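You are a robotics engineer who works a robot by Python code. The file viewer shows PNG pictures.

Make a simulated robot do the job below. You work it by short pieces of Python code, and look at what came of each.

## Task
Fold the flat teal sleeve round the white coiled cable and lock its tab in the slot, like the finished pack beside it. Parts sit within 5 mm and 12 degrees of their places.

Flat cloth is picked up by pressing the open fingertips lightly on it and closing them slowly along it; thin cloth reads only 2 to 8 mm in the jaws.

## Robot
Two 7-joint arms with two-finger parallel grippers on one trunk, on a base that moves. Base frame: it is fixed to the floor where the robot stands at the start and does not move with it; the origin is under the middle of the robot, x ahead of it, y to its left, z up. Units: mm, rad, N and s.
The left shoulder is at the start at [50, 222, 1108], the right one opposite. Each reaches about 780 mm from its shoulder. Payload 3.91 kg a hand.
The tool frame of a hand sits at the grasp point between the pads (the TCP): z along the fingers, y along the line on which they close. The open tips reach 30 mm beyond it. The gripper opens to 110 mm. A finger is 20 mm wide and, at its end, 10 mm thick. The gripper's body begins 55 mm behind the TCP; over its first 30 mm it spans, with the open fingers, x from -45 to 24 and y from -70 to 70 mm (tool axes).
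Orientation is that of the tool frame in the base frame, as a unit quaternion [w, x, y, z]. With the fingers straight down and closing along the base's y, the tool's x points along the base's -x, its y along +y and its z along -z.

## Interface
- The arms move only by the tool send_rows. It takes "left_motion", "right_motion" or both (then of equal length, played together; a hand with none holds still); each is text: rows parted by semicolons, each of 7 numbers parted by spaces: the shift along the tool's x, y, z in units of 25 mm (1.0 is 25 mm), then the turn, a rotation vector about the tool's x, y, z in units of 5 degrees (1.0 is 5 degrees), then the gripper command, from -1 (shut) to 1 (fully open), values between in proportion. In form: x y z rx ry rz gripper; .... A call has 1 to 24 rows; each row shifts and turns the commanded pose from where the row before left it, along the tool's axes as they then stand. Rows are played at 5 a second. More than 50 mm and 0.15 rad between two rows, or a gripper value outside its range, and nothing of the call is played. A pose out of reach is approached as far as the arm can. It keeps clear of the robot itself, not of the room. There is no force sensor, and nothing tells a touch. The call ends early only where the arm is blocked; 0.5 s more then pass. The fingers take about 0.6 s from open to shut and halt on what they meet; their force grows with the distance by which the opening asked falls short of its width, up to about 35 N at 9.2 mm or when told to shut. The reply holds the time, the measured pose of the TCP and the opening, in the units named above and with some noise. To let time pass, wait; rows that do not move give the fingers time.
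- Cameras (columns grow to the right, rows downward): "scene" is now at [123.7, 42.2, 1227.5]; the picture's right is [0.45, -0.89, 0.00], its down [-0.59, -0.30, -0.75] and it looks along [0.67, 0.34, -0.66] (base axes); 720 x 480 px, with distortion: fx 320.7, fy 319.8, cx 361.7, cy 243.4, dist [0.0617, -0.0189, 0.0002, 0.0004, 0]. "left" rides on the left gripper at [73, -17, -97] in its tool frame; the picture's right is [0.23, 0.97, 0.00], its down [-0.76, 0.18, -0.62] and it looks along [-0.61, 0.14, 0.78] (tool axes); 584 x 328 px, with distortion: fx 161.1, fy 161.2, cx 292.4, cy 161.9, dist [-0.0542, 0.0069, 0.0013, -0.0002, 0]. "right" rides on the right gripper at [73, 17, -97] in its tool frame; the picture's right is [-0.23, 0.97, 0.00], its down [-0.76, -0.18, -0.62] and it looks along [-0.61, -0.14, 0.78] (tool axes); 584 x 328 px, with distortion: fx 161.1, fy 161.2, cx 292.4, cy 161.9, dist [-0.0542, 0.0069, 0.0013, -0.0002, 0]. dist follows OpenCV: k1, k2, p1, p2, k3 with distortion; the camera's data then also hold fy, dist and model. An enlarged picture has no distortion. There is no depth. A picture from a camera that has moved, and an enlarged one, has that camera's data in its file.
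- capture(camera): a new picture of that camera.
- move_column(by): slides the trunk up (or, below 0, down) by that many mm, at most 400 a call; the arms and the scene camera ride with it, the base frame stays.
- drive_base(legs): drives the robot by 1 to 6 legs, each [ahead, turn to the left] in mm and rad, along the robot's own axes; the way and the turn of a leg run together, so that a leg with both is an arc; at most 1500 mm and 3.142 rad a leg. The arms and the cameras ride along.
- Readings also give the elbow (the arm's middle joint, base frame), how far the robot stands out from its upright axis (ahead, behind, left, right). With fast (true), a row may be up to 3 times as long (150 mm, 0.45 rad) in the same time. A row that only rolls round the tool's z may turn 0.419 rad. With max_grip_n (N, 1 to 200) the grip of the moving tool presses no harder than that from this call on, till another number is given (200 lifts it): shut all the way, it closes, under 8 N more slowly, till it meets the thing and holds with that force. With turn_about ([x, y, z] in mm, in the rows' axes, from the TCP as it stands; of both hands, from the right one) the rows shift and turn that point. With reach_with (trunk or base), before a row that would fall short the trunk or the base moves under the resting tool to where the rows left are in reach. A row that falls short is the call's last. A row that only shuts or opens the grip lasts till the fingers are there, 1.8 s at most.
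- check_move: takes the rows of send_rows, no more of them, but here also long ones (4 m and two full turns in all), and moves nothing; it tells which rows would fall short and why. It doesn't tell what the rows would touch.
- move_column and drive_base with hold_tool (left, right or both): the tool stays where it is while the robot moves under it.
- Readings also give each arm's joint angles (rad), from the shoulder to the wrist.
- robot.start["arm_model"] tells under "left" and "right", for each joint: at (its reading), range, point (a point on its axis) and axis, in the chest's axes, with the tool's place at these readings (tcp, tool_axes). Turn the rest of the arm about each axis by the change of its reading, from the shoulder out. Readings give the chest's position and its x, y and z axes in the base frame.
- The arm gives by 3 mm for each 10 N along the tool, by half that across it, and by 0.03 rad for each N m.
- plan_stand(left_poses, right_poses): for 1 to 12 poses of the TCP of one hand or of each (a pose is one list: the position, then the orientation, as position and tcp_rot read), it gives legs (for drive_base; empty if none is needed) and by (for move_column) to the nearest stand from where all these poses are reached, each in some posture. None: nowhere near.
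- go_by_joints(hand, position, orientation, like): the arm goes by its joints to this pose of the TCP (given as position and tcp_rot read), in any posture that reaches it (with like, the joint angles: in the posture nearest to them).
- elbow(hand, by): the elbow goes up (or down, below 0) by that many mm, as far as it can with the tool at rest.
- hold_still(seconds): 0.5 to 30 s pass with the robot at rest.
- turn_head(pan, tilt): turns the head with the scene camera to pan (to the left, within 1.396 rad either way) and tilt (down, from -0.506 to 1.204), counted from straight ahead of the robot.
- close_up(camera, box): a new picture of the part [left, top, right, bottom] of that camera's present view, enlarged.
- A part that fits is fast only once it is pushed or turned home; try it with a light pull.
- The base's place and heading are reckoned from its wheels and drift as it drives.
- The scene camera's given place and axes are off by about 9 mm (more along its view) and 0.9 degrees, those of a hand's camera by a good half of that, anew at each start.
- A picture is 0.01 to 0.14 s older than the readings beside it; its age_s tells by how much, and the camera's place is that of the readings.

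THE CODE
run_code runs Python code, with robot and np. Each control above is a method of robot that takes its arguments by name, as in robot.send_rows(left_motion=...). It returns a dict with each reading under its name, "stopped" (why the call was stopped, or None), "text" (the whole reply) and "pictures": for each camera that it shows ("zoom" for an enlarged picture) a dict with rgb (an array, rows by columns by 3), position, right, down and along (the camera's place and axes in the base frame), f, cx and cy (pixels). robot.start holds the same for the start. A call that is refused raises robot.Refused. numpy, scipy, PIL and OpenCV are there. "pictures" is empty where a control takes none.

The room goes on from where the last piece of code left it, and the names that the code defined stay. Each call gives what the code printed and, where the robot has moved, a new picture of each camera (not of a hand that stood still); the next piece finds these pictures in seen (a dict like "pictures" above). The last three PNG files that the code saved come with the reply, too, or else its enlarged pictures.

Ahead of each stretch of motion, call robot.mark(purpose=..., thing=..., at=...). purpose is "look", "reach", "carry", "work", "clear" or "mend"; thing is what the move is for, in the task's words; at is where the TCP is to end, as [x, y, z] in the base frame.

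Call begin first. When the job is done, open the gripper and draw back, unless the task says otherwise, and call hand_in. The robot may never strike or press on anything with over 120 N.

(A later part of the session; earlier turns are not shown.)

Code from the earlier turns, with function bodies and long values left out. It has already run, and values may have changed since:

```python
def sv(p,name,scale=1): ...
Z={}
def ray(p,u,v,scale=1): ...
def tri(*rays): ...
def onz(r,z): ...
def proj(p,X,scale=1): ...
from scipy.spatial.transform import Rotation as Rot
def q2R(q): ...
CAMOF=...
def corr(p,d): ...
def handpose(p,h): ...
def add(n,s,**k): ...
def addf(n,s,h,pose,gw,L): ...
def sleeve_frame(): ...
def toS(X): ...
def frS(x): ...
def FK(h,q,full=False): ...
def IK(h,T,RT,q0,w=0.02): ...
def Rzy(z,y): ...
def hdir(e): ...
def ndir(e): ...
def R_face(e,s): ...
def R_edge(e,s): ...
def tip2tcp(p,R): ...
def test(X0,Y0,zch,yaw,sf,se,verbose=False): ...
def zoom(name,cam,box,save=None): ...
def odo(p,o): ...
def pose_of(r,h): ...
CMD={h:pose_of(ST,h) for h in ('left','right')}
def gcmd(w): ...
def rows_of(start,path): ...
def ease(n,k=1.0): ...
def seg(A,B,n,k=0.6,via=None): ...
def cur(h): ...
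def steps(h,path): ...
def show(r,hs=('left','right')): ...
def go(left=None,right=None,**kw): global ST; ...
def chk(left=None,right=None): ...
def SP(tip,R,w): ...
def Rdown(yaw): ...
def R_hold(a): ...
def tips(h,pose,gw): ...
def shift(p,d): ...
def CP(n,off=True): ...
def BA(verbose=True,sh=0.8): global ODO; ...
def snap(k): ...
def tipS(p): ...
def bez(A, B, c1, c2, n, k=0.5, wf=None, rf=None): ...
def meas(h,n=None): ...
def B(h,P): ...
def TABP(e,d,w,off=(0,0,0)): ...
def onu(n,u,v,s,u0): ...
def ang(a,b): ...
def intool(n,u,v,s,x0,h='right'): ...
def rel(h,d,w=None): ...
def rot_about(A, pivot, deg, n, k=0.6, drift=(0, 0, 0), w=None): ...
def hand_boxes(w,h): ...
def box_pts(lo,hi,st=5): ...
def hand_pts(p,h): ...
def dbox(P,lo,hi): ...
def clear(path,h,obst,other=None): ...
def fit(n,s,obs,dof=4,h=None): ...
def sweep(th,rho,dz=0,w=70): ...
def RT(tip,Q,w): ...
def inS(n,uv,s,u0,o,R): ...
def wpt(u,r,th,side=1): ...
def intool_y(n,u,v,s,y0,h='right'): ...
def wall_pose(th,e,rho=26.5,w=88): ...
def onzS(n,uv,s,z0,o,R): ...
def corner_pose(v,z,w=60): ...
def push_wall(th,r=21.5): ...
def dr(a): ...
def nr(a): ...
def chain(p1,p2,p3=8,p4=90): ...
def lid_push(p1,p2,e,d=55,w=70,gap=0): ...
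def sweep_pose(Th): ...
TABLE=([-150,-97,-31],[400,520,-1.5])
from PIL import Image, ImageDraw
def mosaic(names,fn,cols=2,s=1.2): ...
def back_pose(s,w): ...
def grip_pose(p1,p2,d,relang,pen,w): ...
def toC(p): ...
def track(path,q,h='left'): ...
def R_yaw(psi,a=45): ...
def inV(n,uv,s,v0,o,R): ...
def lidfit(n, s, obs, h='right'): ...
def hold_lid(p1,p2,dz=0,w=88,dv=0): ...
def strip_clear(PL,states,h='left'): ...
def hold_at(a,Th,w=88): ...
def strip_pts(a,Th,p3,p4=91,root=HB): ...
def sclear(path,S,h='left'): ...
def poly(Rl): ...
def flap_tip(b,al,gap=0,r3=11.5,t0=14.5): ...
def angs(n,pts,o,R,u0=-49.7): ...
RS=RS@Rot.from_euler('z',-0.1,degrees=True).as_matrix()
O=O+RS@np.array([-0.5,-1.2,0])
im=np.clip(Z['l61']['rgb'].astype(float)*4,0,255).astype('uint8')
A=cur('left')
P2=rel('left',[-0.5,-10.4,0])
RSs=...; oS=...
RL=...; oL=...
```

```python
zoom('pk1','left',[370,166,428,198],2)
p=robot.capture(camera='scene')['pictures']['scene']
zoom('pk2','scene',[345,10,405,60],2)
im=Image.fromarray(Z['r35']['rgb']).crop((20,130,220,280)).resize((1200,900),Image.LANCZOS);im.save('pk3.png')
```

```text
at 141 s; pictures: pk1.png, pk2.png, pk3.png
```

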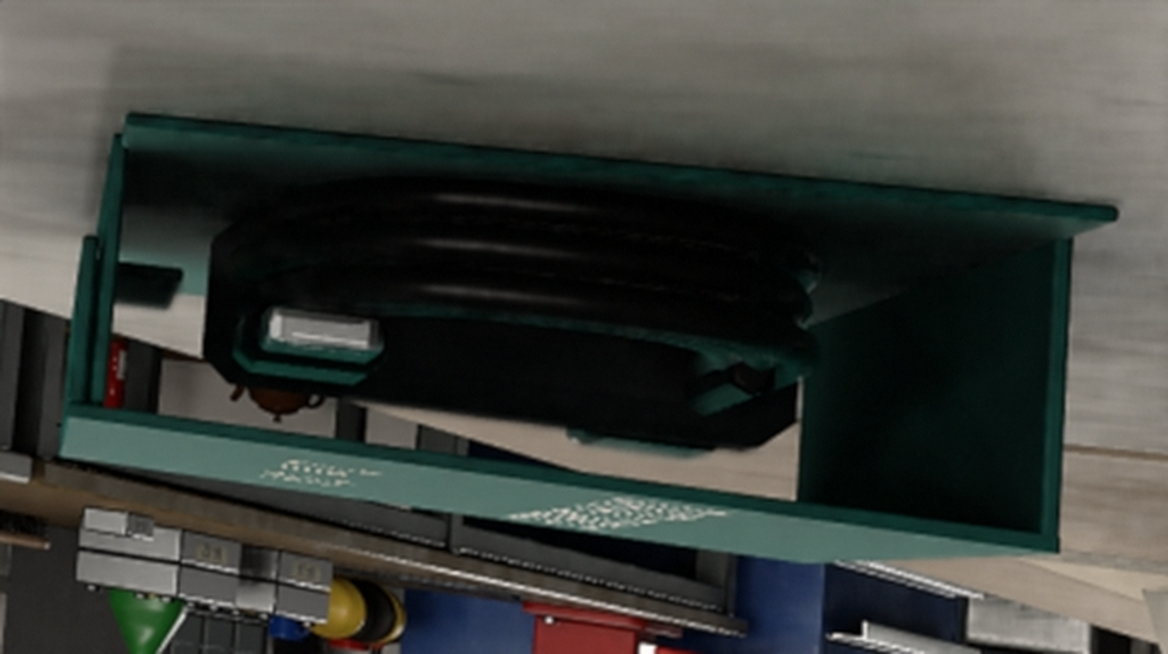

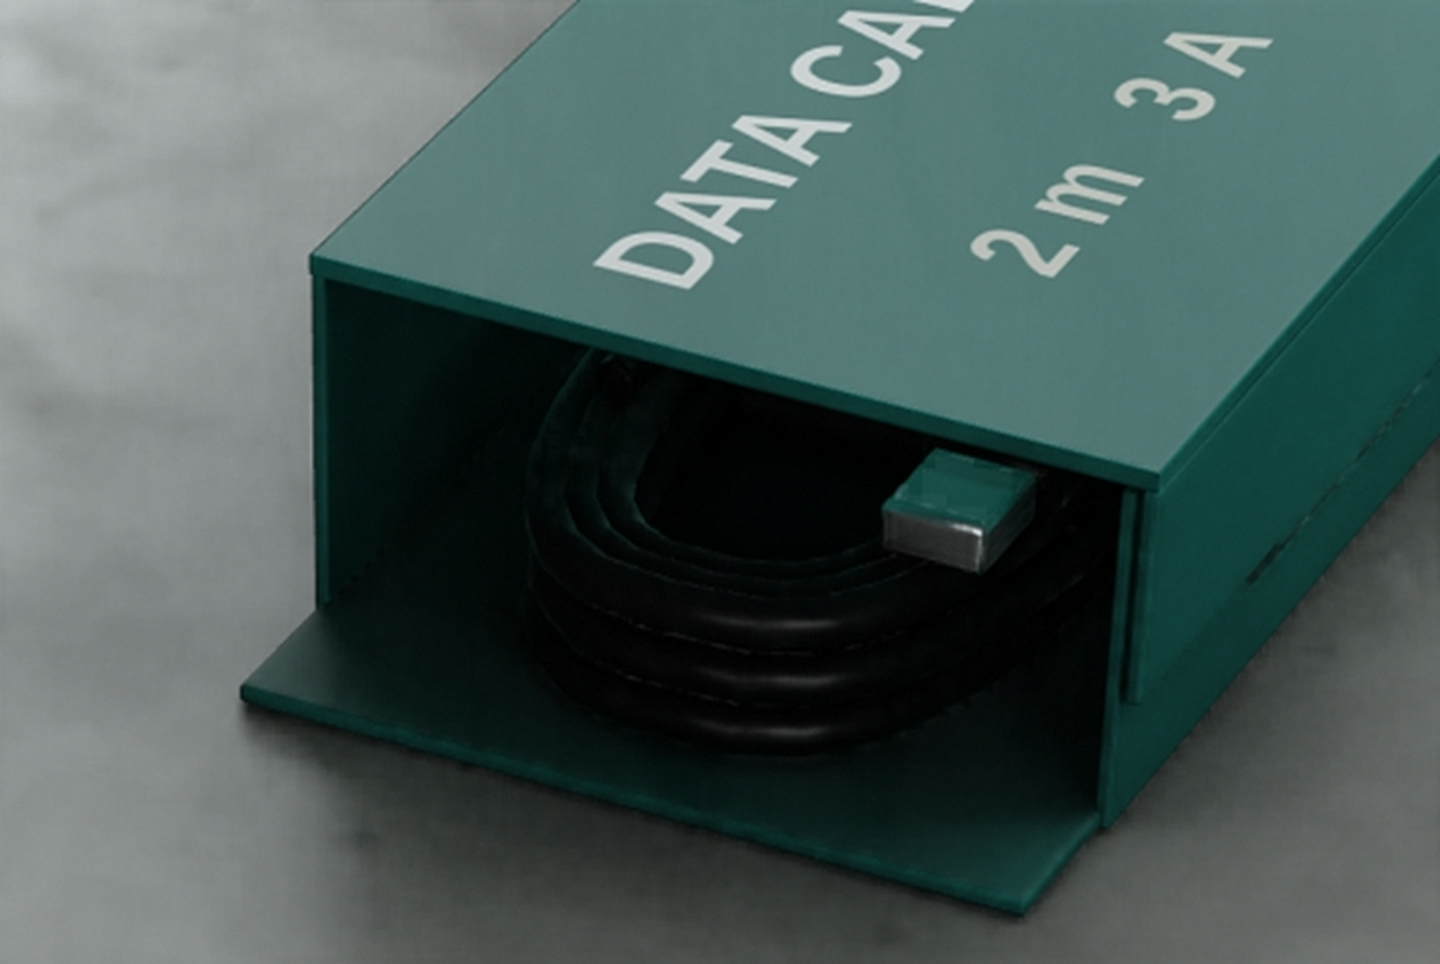

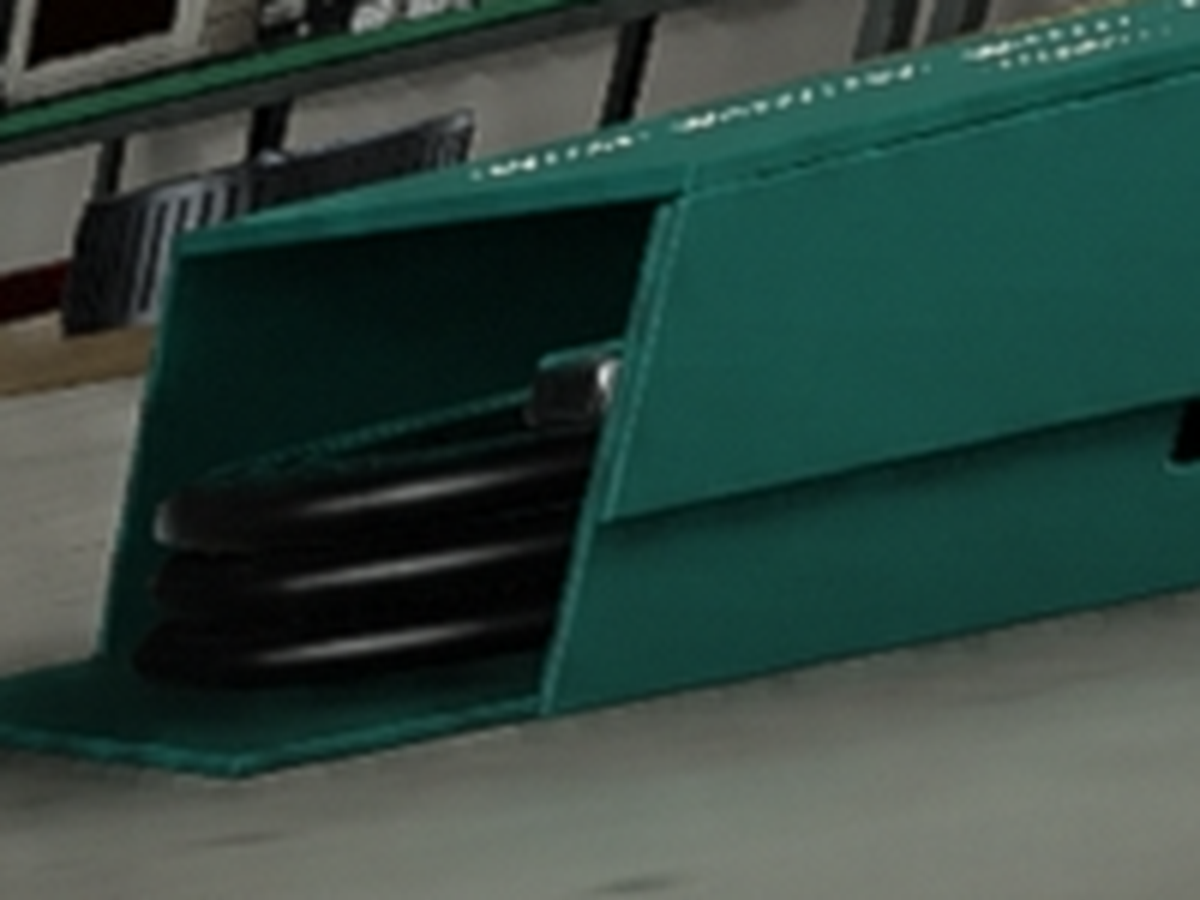

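```python
A=cur('left');P2=rel('left',[0,-2.2,-0.5]);R2=rel('right',[0,1.0,-0.8])
robot.mark(purpose='work',thing='teal sleeve: press the tab home in the slot',at=[float(x) for x in P2[0]])
r=go(left=seg(A,P2,3,0.4),right=seg(cur('right'),R2,3,0.4))
zoom('s65','scene',[345,85,475,220],2)
zoom('s66','scene',[365,150,400,185],2)
zoom('l66','left',[215,100,265,140],2)
```

```text
left tcp [653.3 107.7 831.5] err [ 1.3  5.9 -0.3] rot err [0.56, 0.1, 0.42] tipS [ 3.8 49.7  8.8] w 0.0 q [1.831, 0.745, -2.056, 2.093, -2.025, 0.506, -2.501]
right tcp [664.4  33.  851.7] err [-0.4 -2.8  1.2] rot err [-0.29, -0.18, -0.02] tipS [ 0.2 -2.1 21.1] w 98.4 q [1.477, 0.449, -1.386, 1.689, -1.585, 1.501, -0.255]
stopped None clock 141.5 chest [220.3, 11.1, 1018.2] [218.3, 10.7, 0.111]
at 141 s; pictures: scene, s65.png, s66.png, l66.png
```

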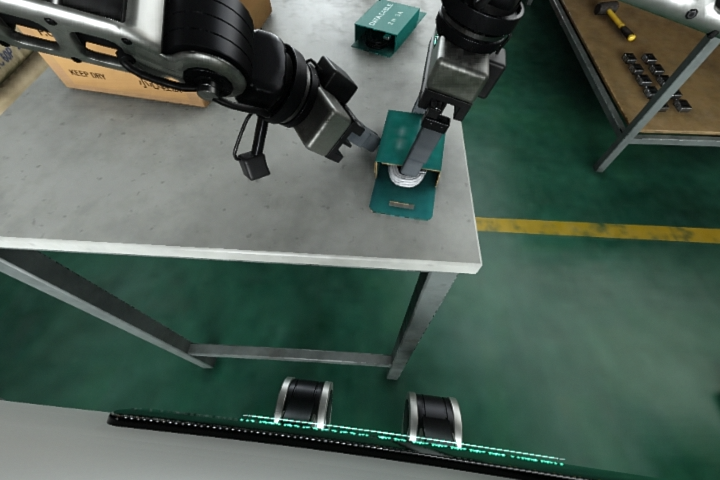

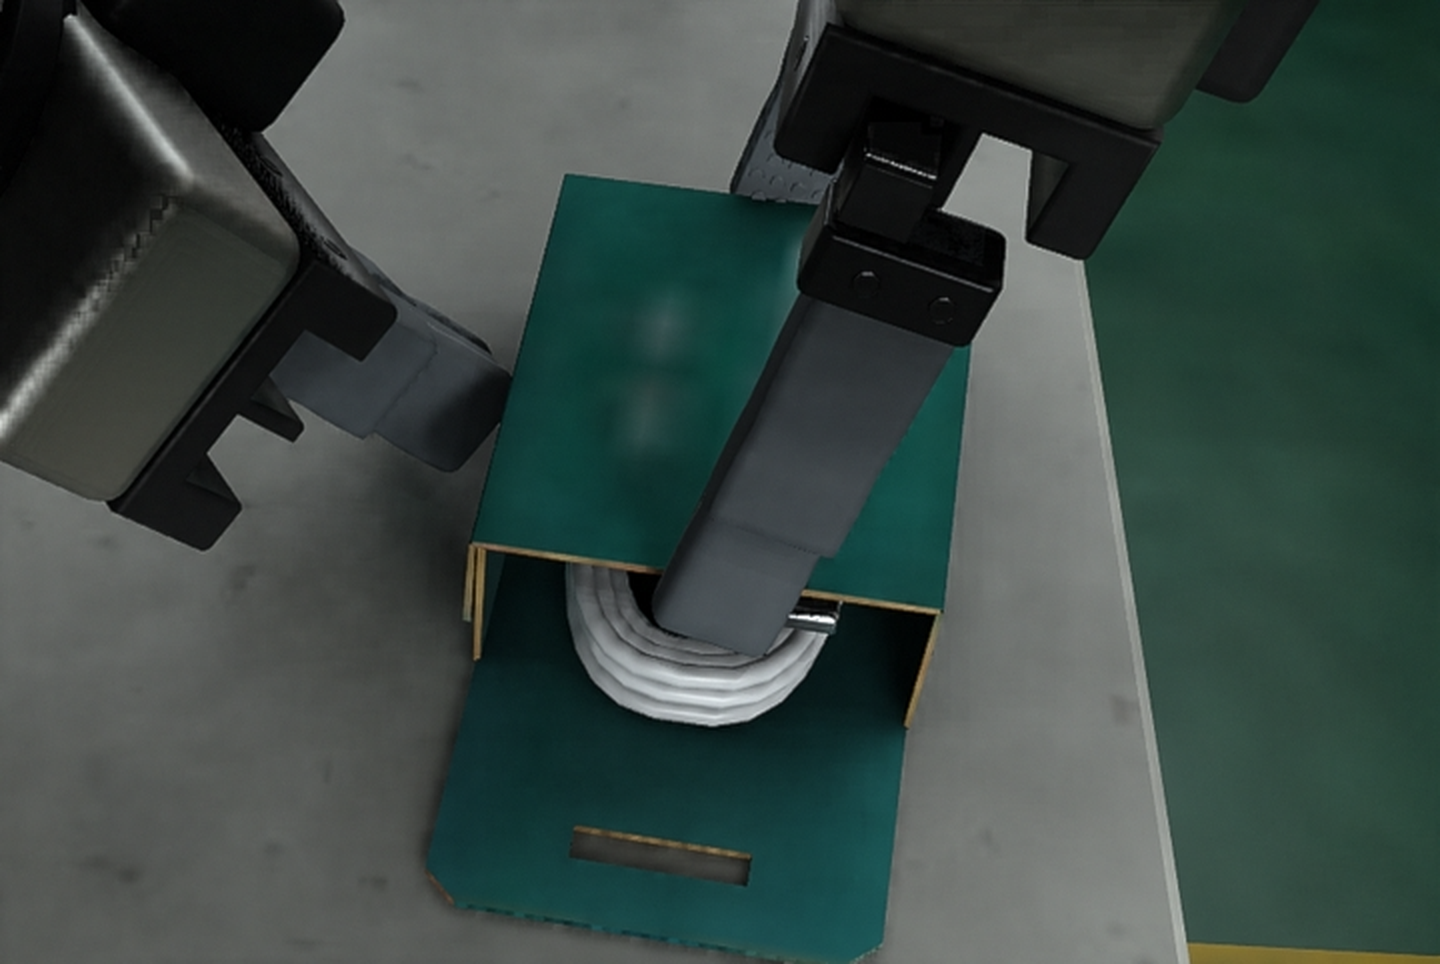

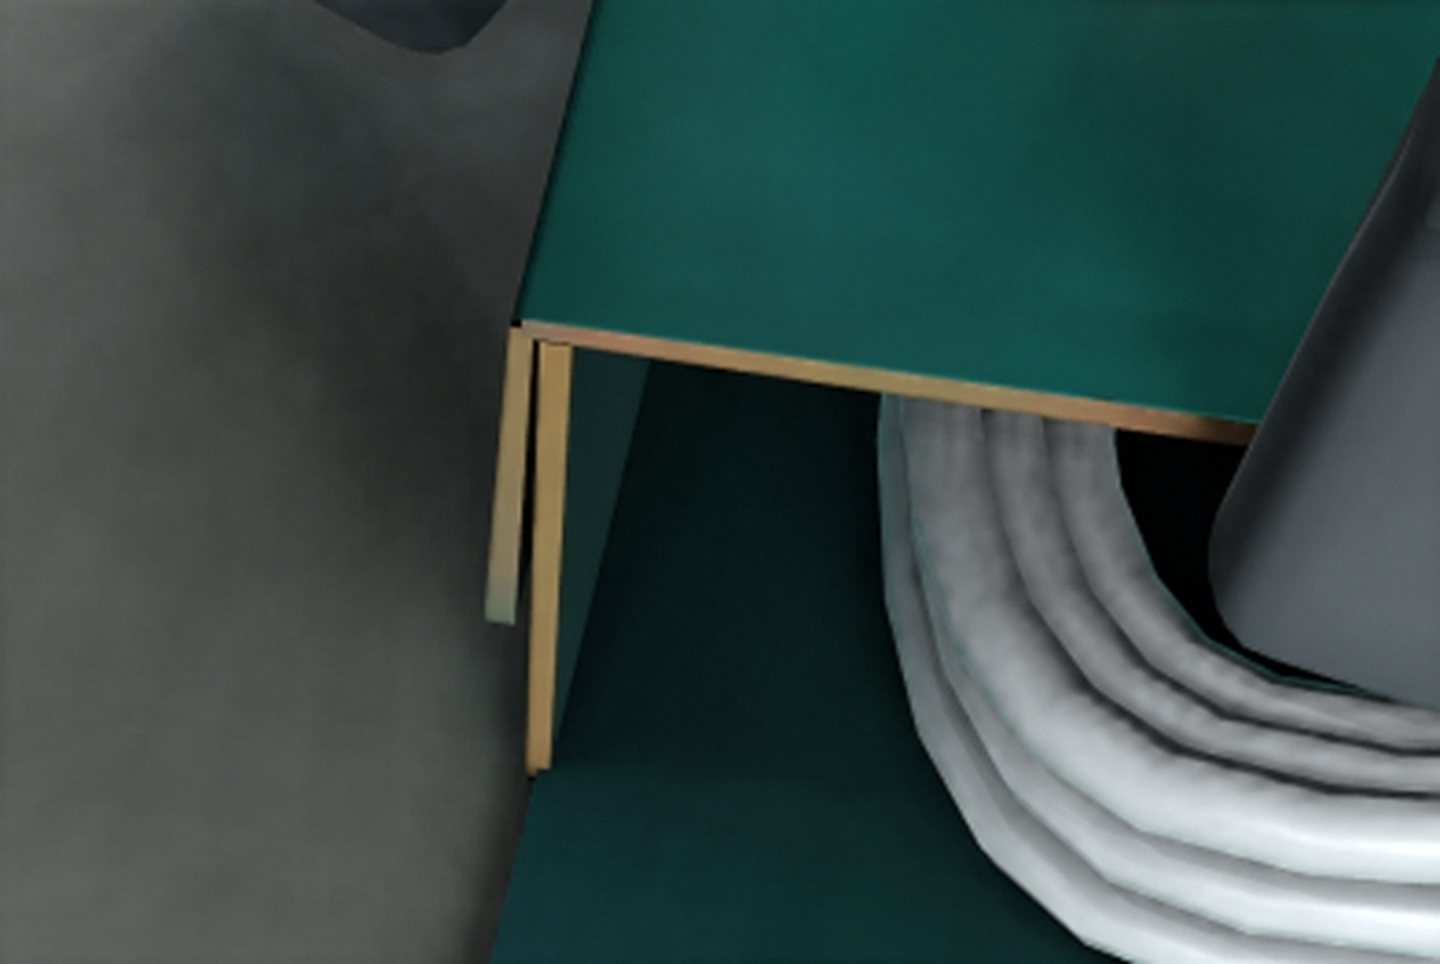

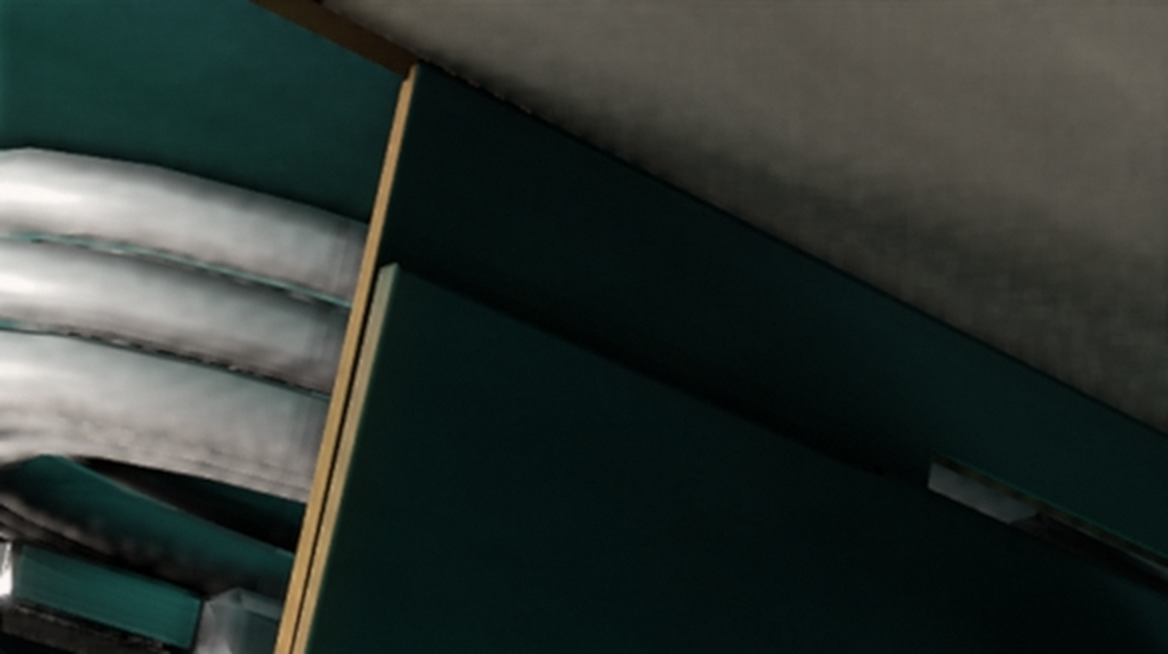

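```python
A=cur('left');P2=rel('left',[-4,30,10]);R2=rel('right',[0,-1.0,1.2])
robot.mark(purpose='clear',thing='teal sleeve: take the fingertips off the flap',at=[float(x) for x in P2[0]])
r=go(left=bez(A,P2,tipS(A)+[0,10,0],tipS(A)+[-2,20,4],6,0.6),right=seg(cur('right'),R2,3,0.4))
zoom('s67','scene',[345,85,475,220],2)
zoom('s68','scene',[365,150,400,185],2)
zoom('l68','left',[190,85,300,160],2)
```

```text
left tcp [647.5 132.9 841.6] err [ 0.   1.1 -0.2] rot err [0.24, -0.03, 0.11] tipS [-1.6 74.8 19. ] w 0.0 q [1.916, 0.829, -2.124, 2.122, -1.89, 0.459, -2.646]
right tcp [663.2  33.7 851.8] err [-1.6 -1.1  0.1] rot err [-0.13, -0.32, -0.2] tipS [-0.9 -1.3 21.2] w 98.4 q [1.478, 0.447, -1.386, 1.689, -1.583, 1.499, -0.25]
stopped None clock 142.9 chest [219.4, 11.7, 1017.0] [218.4, 10.7, 0.111]
at 143 s; pictures: scene, left, s67.png, s68.png, l68.png
```

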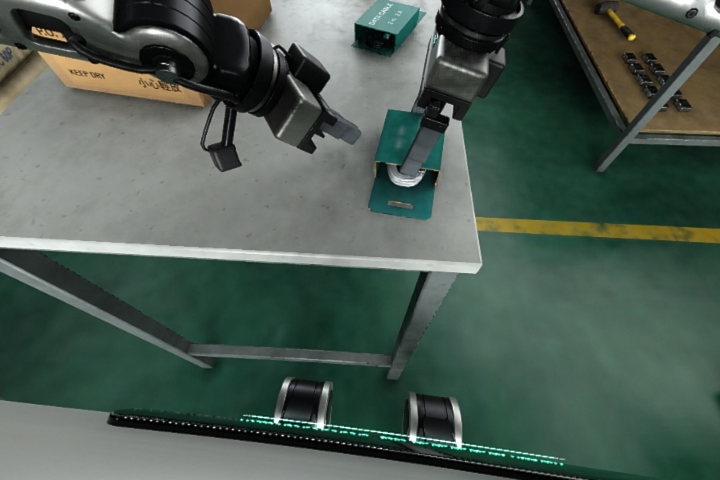

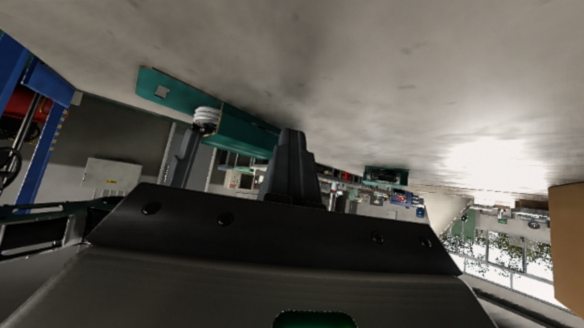

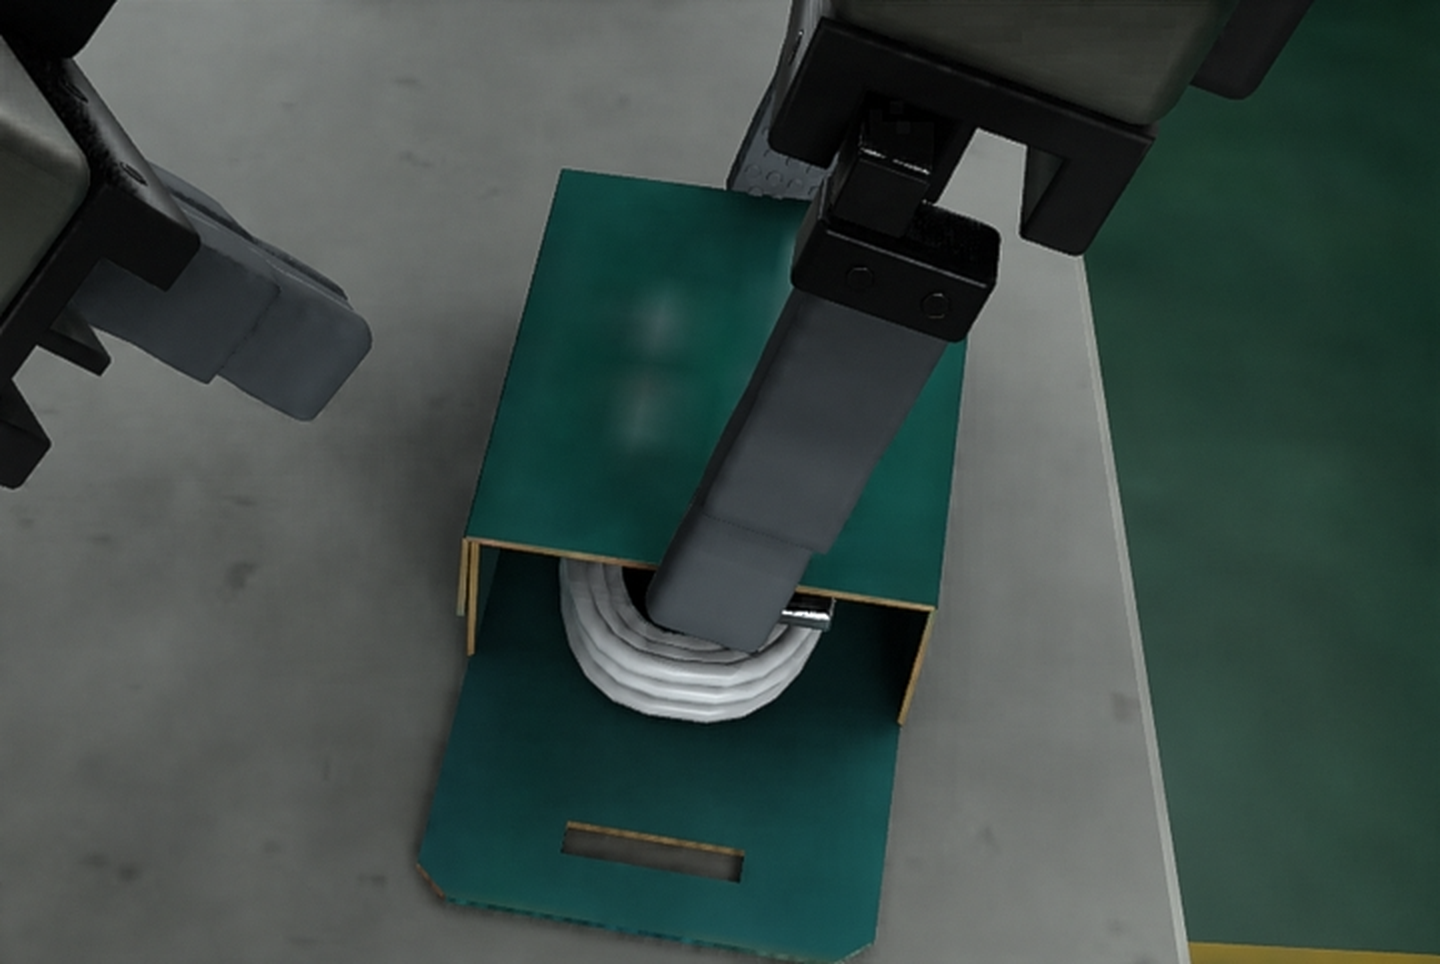

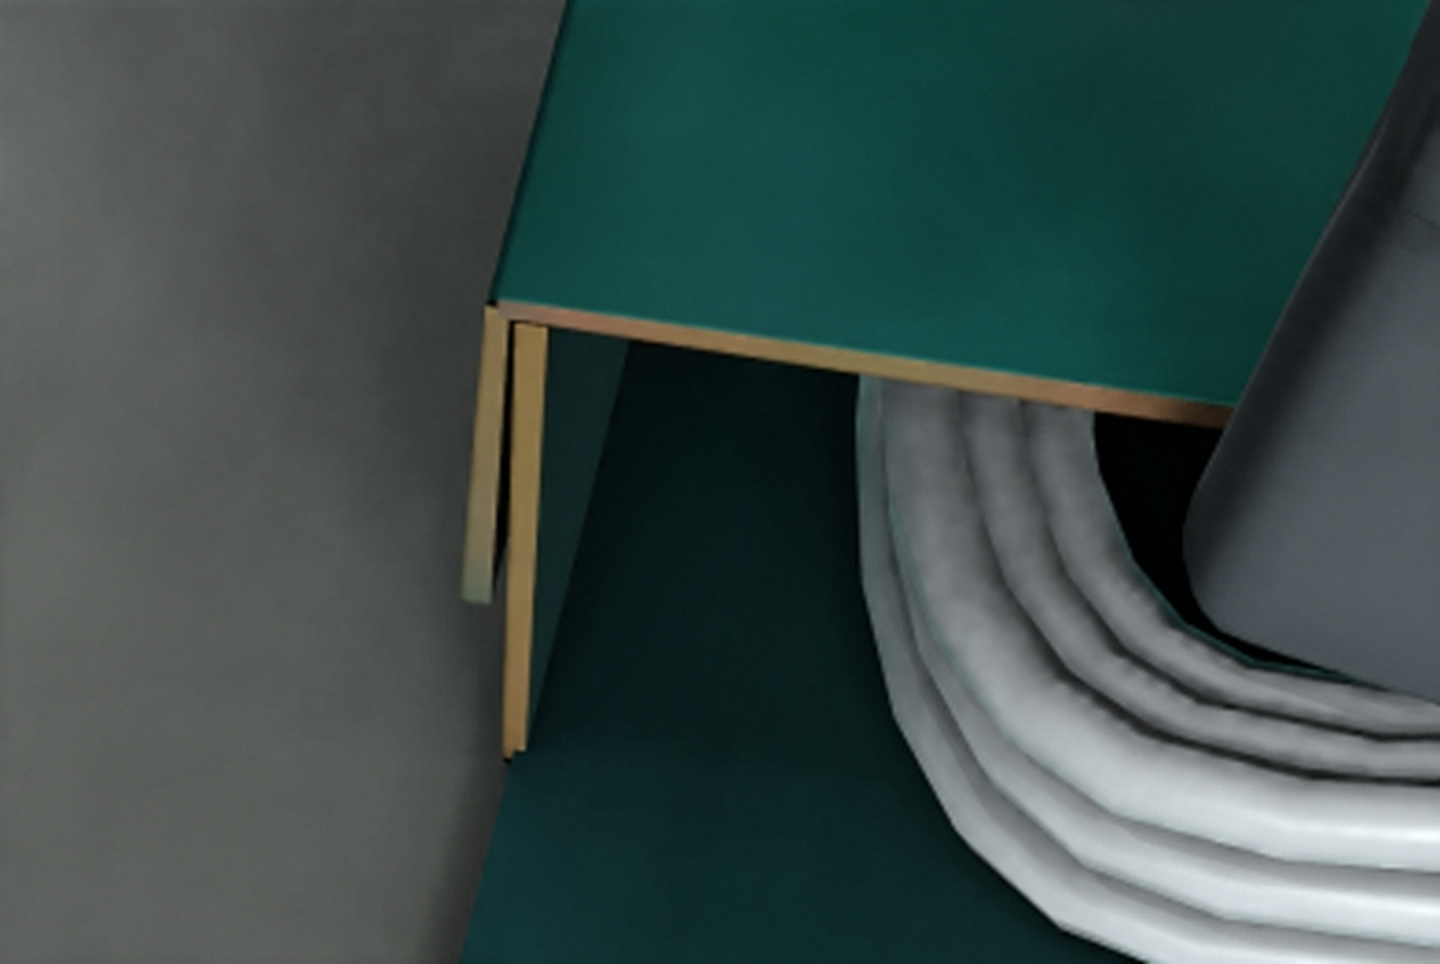

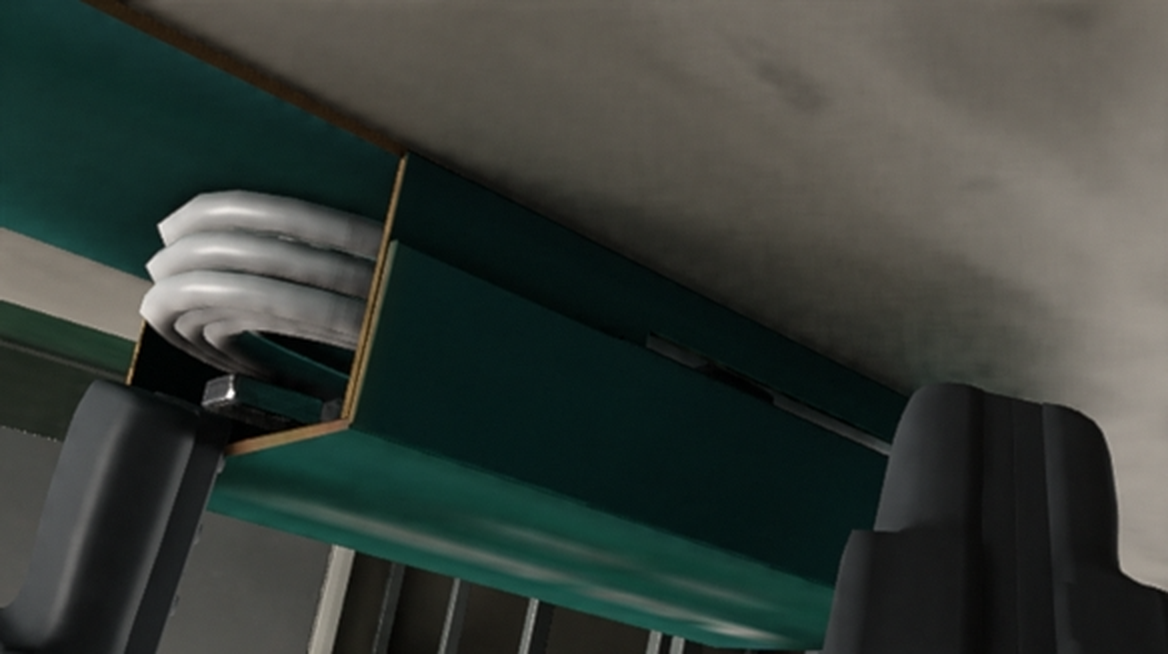

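```python
R0=cur('right');R2=rel('right',[0,0,7.5])
robot.mark(purpose='work',thing='teal sleeve: check the locked tab with a light pull on the lid',at=[float(x) for x in R2[0]])
r=go(right=seg(R0,R2,4,0.7))
zoom('s69','scene',[345,85,475,220],2)
zoom('s70','scene',[365,148,400,183],2)
zoom('l70','left',[190,85,300,160],2)
```

```text
left tcp [647.9 132.9 841.4] err [ 0.4  1.1 -0.4] rot err [0.24, -0.03, 0.11] tipS [-1.2 74.8 18.8] w 0.0 q [1.916, 0.829, -2.124, 2.122, -1.89, 0.459, -2.646]
right tcp [664.7  34.7 858.7] err [-0.1 -0.1 -0.5] rot err [0.19, 0.17, -0.23] tipS [ 0.4 -0.2 28.2] w 98.4 q [1.487, 0.445, -1.375, 1.682, -1.567, 1.51, -0.255]
stopped None clock 143.9 chest [219.5, 11.7, 1017.0] [218.4, 10.7, 0.111]
at 144 s; pictures: scene, right, s69.png, s70.png, l70.png
```

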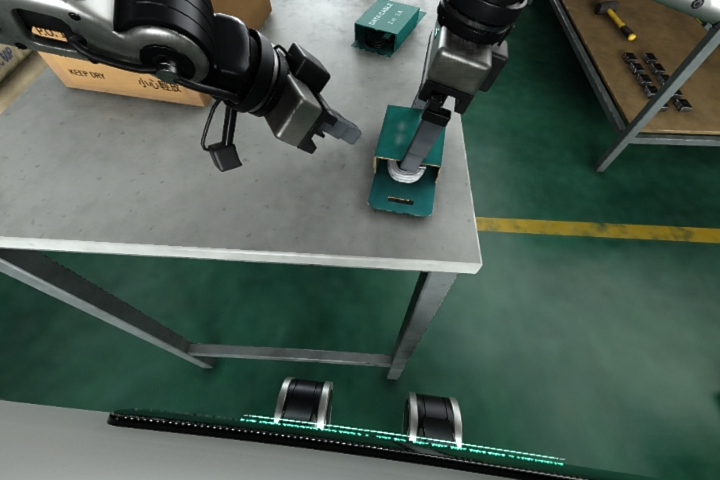

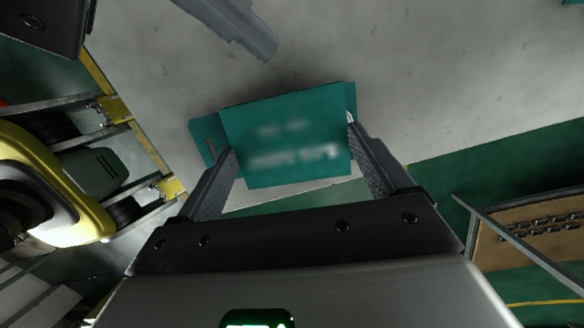

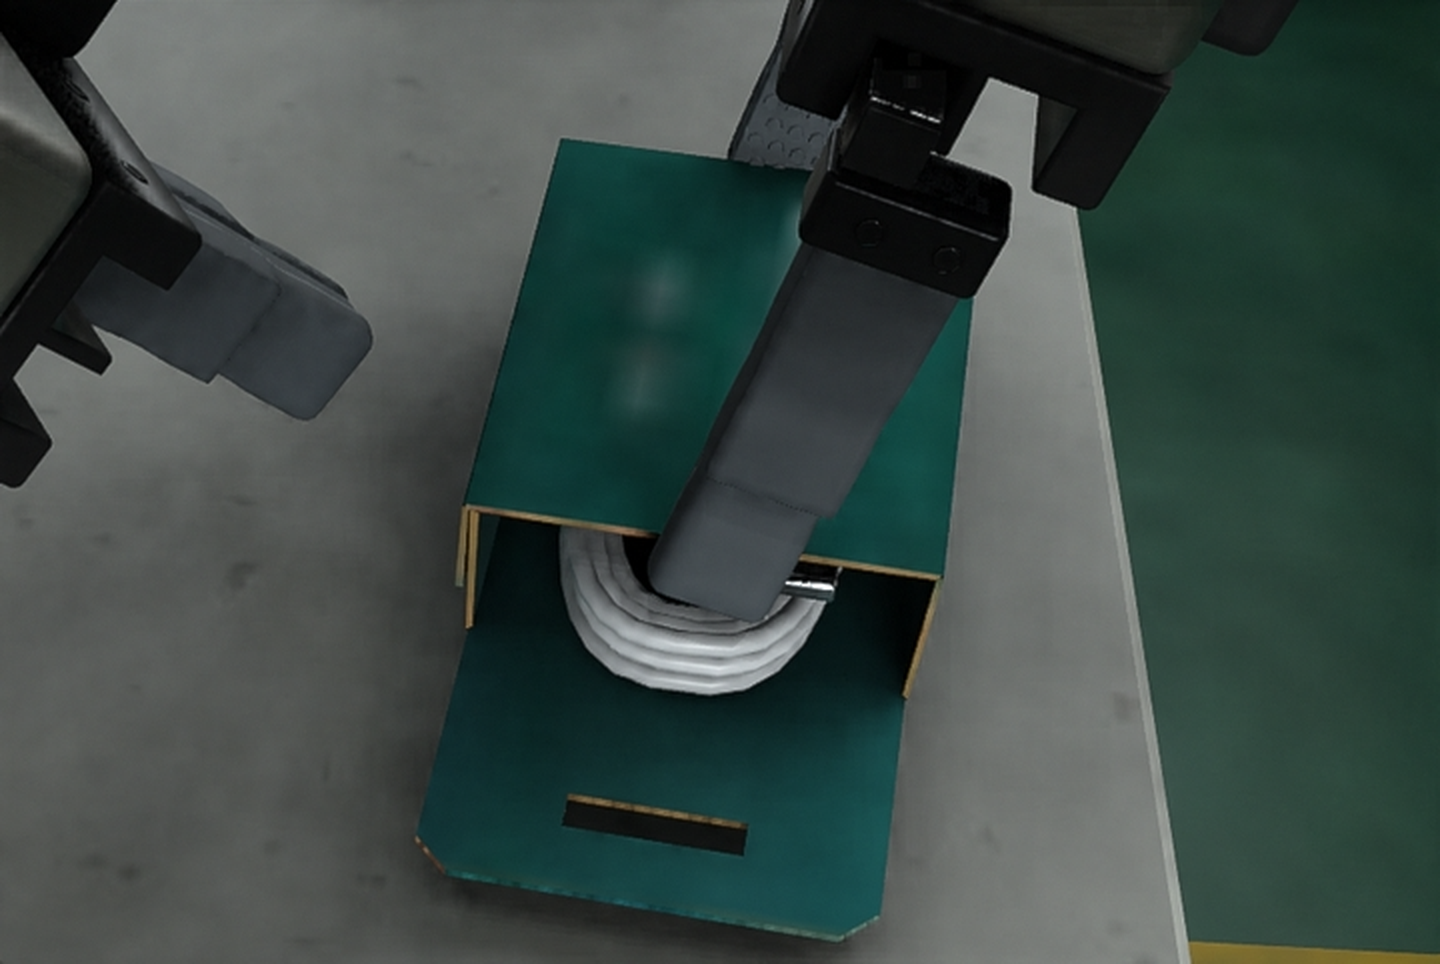

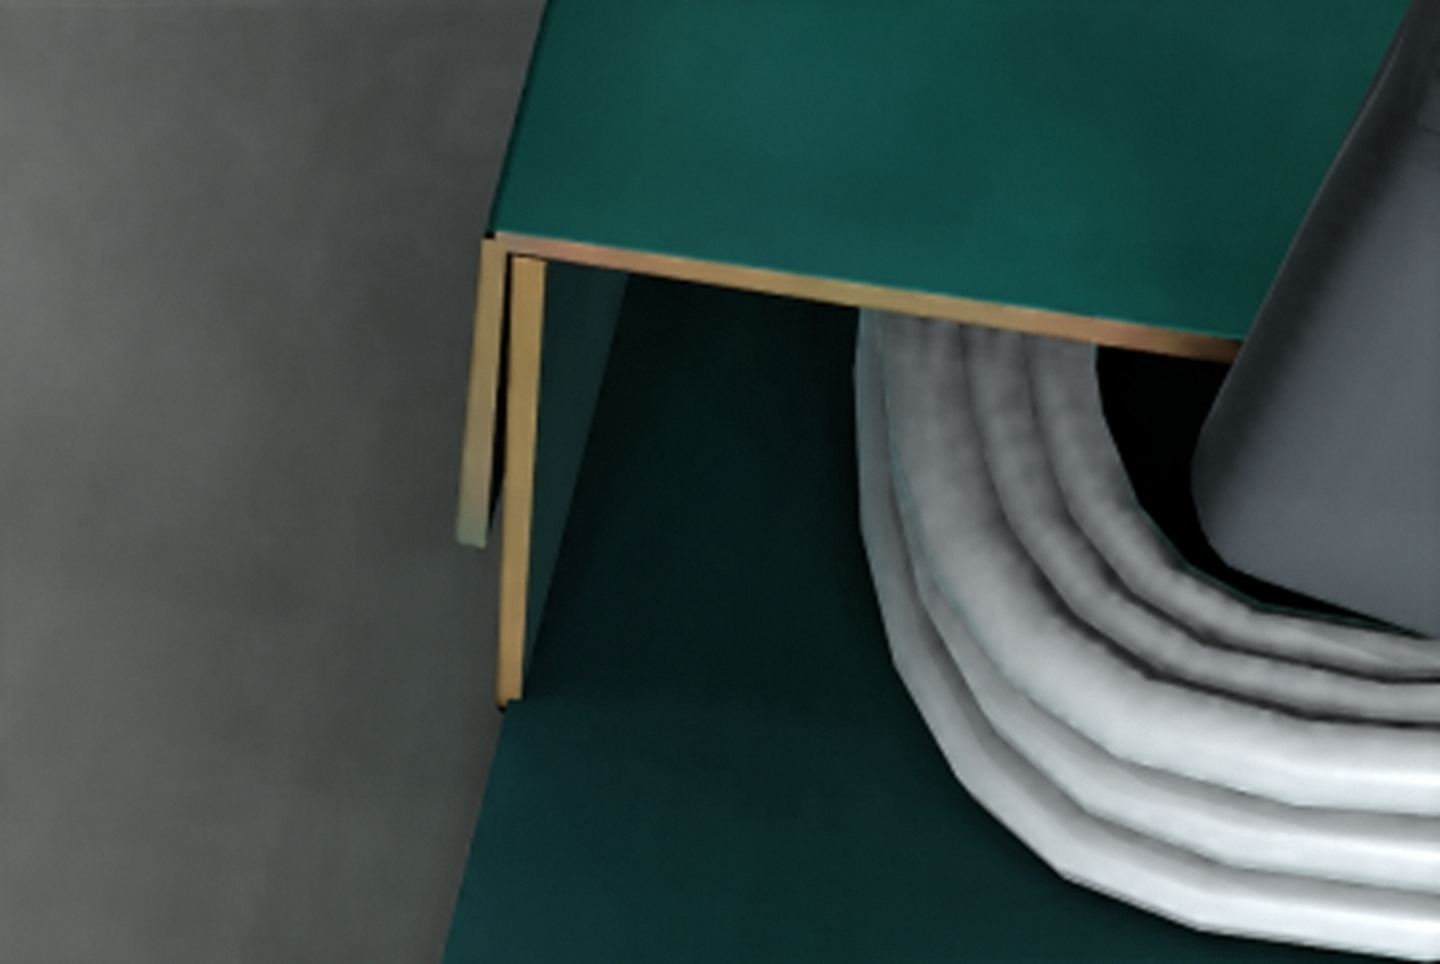

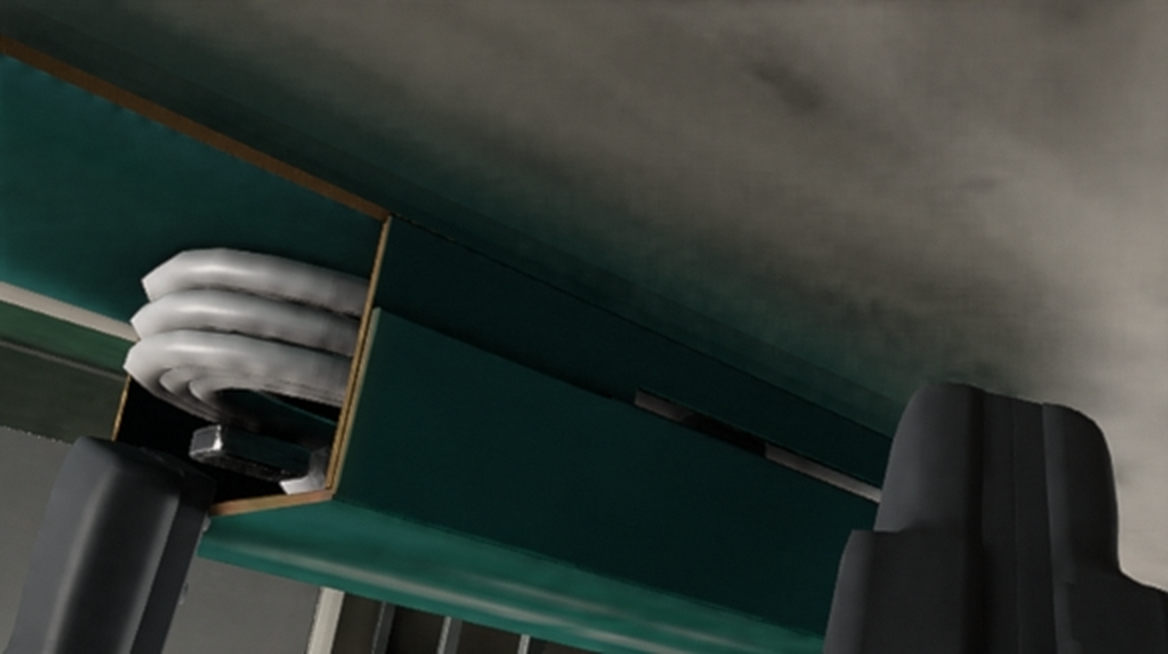

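```python
for n in ('scene0','scene1','scene2','s_base','sleeve'):
    print(n,Z[n]['rgb'].shape,np.round(Z[n]['position'],0))
Image.fromarray(Z['scene2']['rgb']).resize((1440,960),Image.LANCZOS).save('sc2.png')
sv(Z['s_base'],'sb.png',2)
print(O,np.degrees(np.arctan2(RS[1,0],RS[0,0])))
```

```text
scene0 (480, 720, 3) [ 124.   42. 1228.]
scene1 (480, 720, 3) [ 116.    9. 1204.]
scene2 (480, 720, 3) [ 334.   34. 1115.]
s_base (482, 720, 3) [ 124.   42. 1228.]
sleeve (482, 720, 3) [ 124.   42. 1228.]
[664.   41.9 801.3] 1.0729050175125328
at 144 s; pictures: sc2.png, sb.png
```

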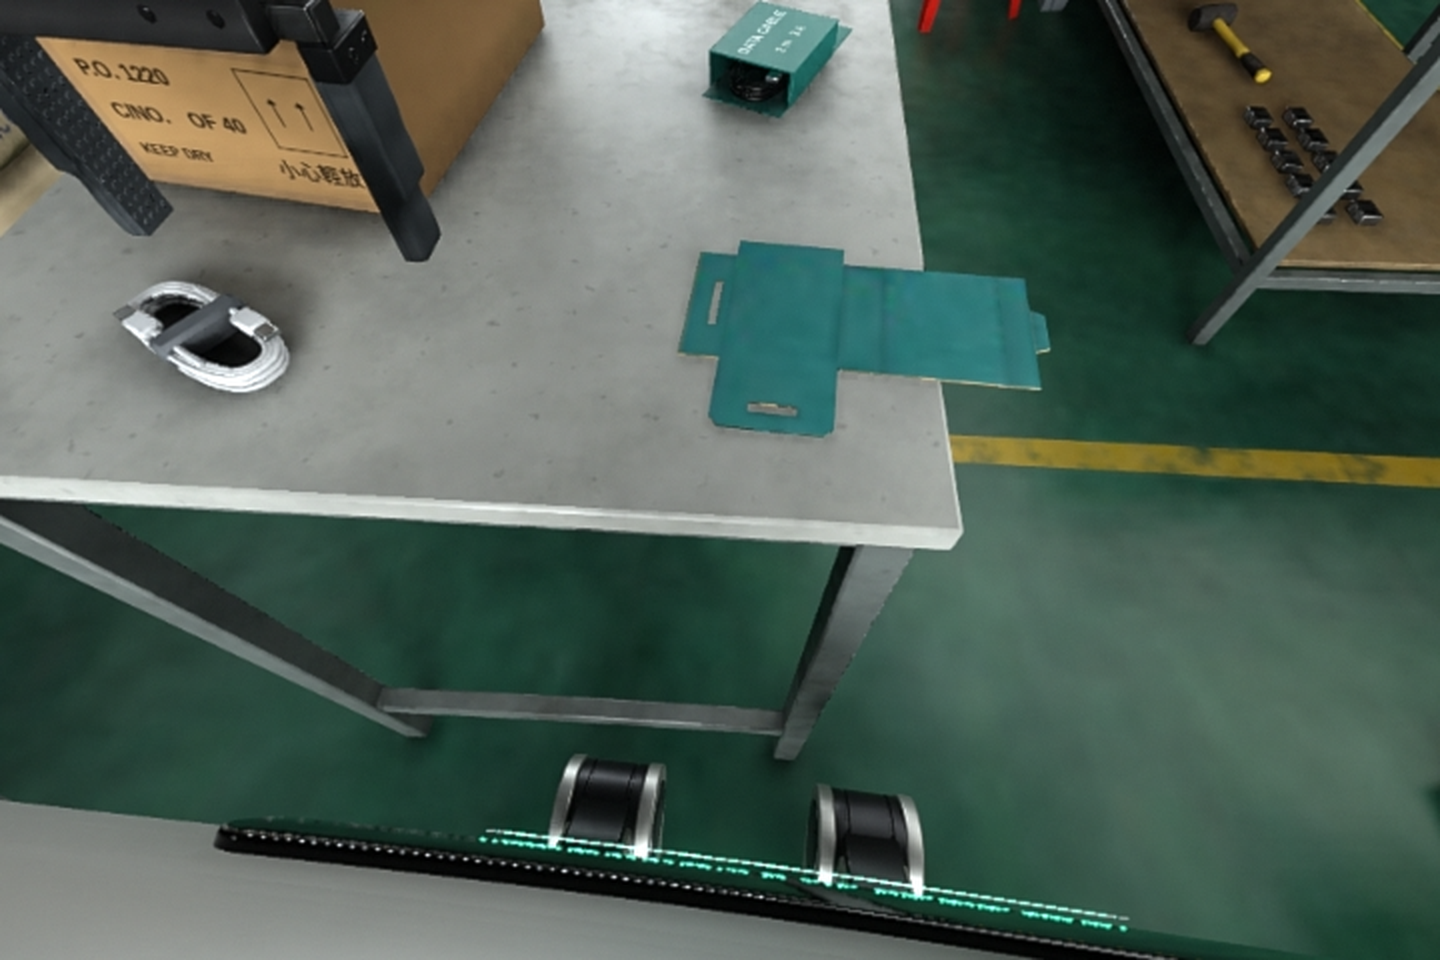

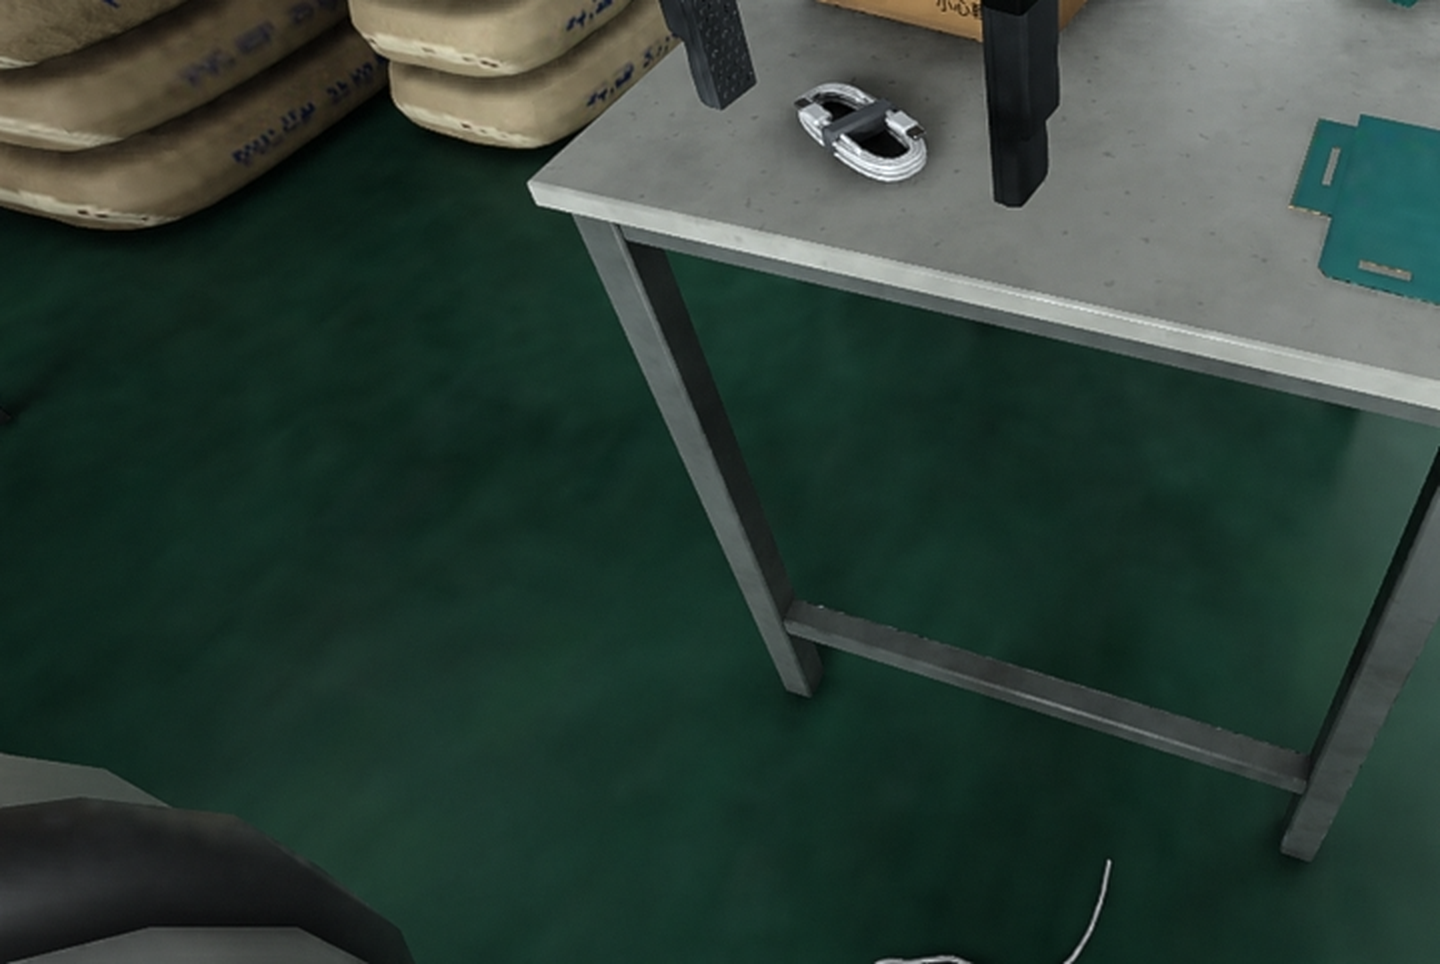

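```python
CAMOF['scene2']='scene'
o0,R0_=fit('scene2',2,[('Bfl',(741,240)),('Bfr',(844,250)),('Sn',(837,371)),('E4',(833,432)),('E1',(708,418)),('Wnr',(717,357)),('Hfl',(748,403)),('Hfr',(797,408))],dof=4)
o1,R1_=fit('s67',2,[('Wnr',(470,655)),('Sn',(901,724)),('E4',(875,942)),('E2',(446,897)),('E1',(418,865)),('Hfr',(744,850)),('Hfl',(567,822))],dof=4)
print(toS(o0),toS(o1))
print(robot.start['left_position'],robot.start['right_position'])
```

```text
scene2 sleeve offset [-3.4 23.1  1.4] [4.02] rms 0.7
s67 sleeve offset [ 0.3 -0.7 -1.2] [-0.13] rms 1.0
[-3.4 23.1  1.4] [ 0.3 -0.7 -1.2]
[335.1, 225.0, 1039.0] [475.6, -41.4, 1086.4]
at 144 s; pictures: none, as the robot has not moved
```

```python
A=cur('right');Rz=Rot.from_euler('z',3.5,degrees=True).as_matrix()
tipA=tipS(A);Dn=RT(tipA+[-1,22,-7.3],Rz@A[1],88)
PR1=bez(A,Dn,tipA+[0,10,0.5],tipA+[-1,22,1.5],8,0.6)
Op=(Dn[0],Dn[1],110);tipD=tipS(Dn);up=-(RS.T@Dn[1])[:,2]
En=RT(tipD+[-45,-70,150],Dn[1],110)
PR2=[Op,Op]+bez(Op,En,tipD+70*up,tipD+120*up+[-15,-10,0],10,0.8)
Al=cur('left');tl=tipS(Al);El=RT([-80,200,130],RS@R_yaw(20,55),90)
PL=bez(Al,El,tl+[-8,50,20],[-55,175,85],12,0.6)
print(steps('right',PR1+PR2),steps('left',PL),[tipS(p).round(0).tolist() for p in PR2[:6]])
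PACK=([-50,-40,0],[50,64,36]);CART=([15,300,0],[400,540,185])
clear(PL,'left',dict(table=TABLE,pack=PACK,carton=CART),other=PR1)
print(robot.check_move(left_motion=rows_of(CMD['left'],PL+[PL[-1]]*8),right_motion=rows_of(CMD['right'],PR1+PR2))['text'])
```

```text
(np.float64(24.9), 0.01) (np.float64(21.9), 0.064) [[-0.0, 22.0, 21.0], [-0.0, 22.0, 21.0], [-0.0, 20.0, 29.0], [-1.0, 16.0, 44.0], [-2.0, 10.0, 64.0], [-5.0, 2.0, 87.0]]
   table [16, 21, 28, 36, 47, 60, 73, 87, 100, 111, 120, 126]
   pack [3, 10, 20, 33, 47, 63, 79, 95, 109, 121, 129, 135]
   carton [93, 89, 86, 86, 85, 82, 79, 76, 79, 85, 86, 85]
   hand [52, 54, 54, 54, 58, 67, 80, 88, 89, 91, 93, 94]
every row is in reach
at 144 s; pictures: scene
```

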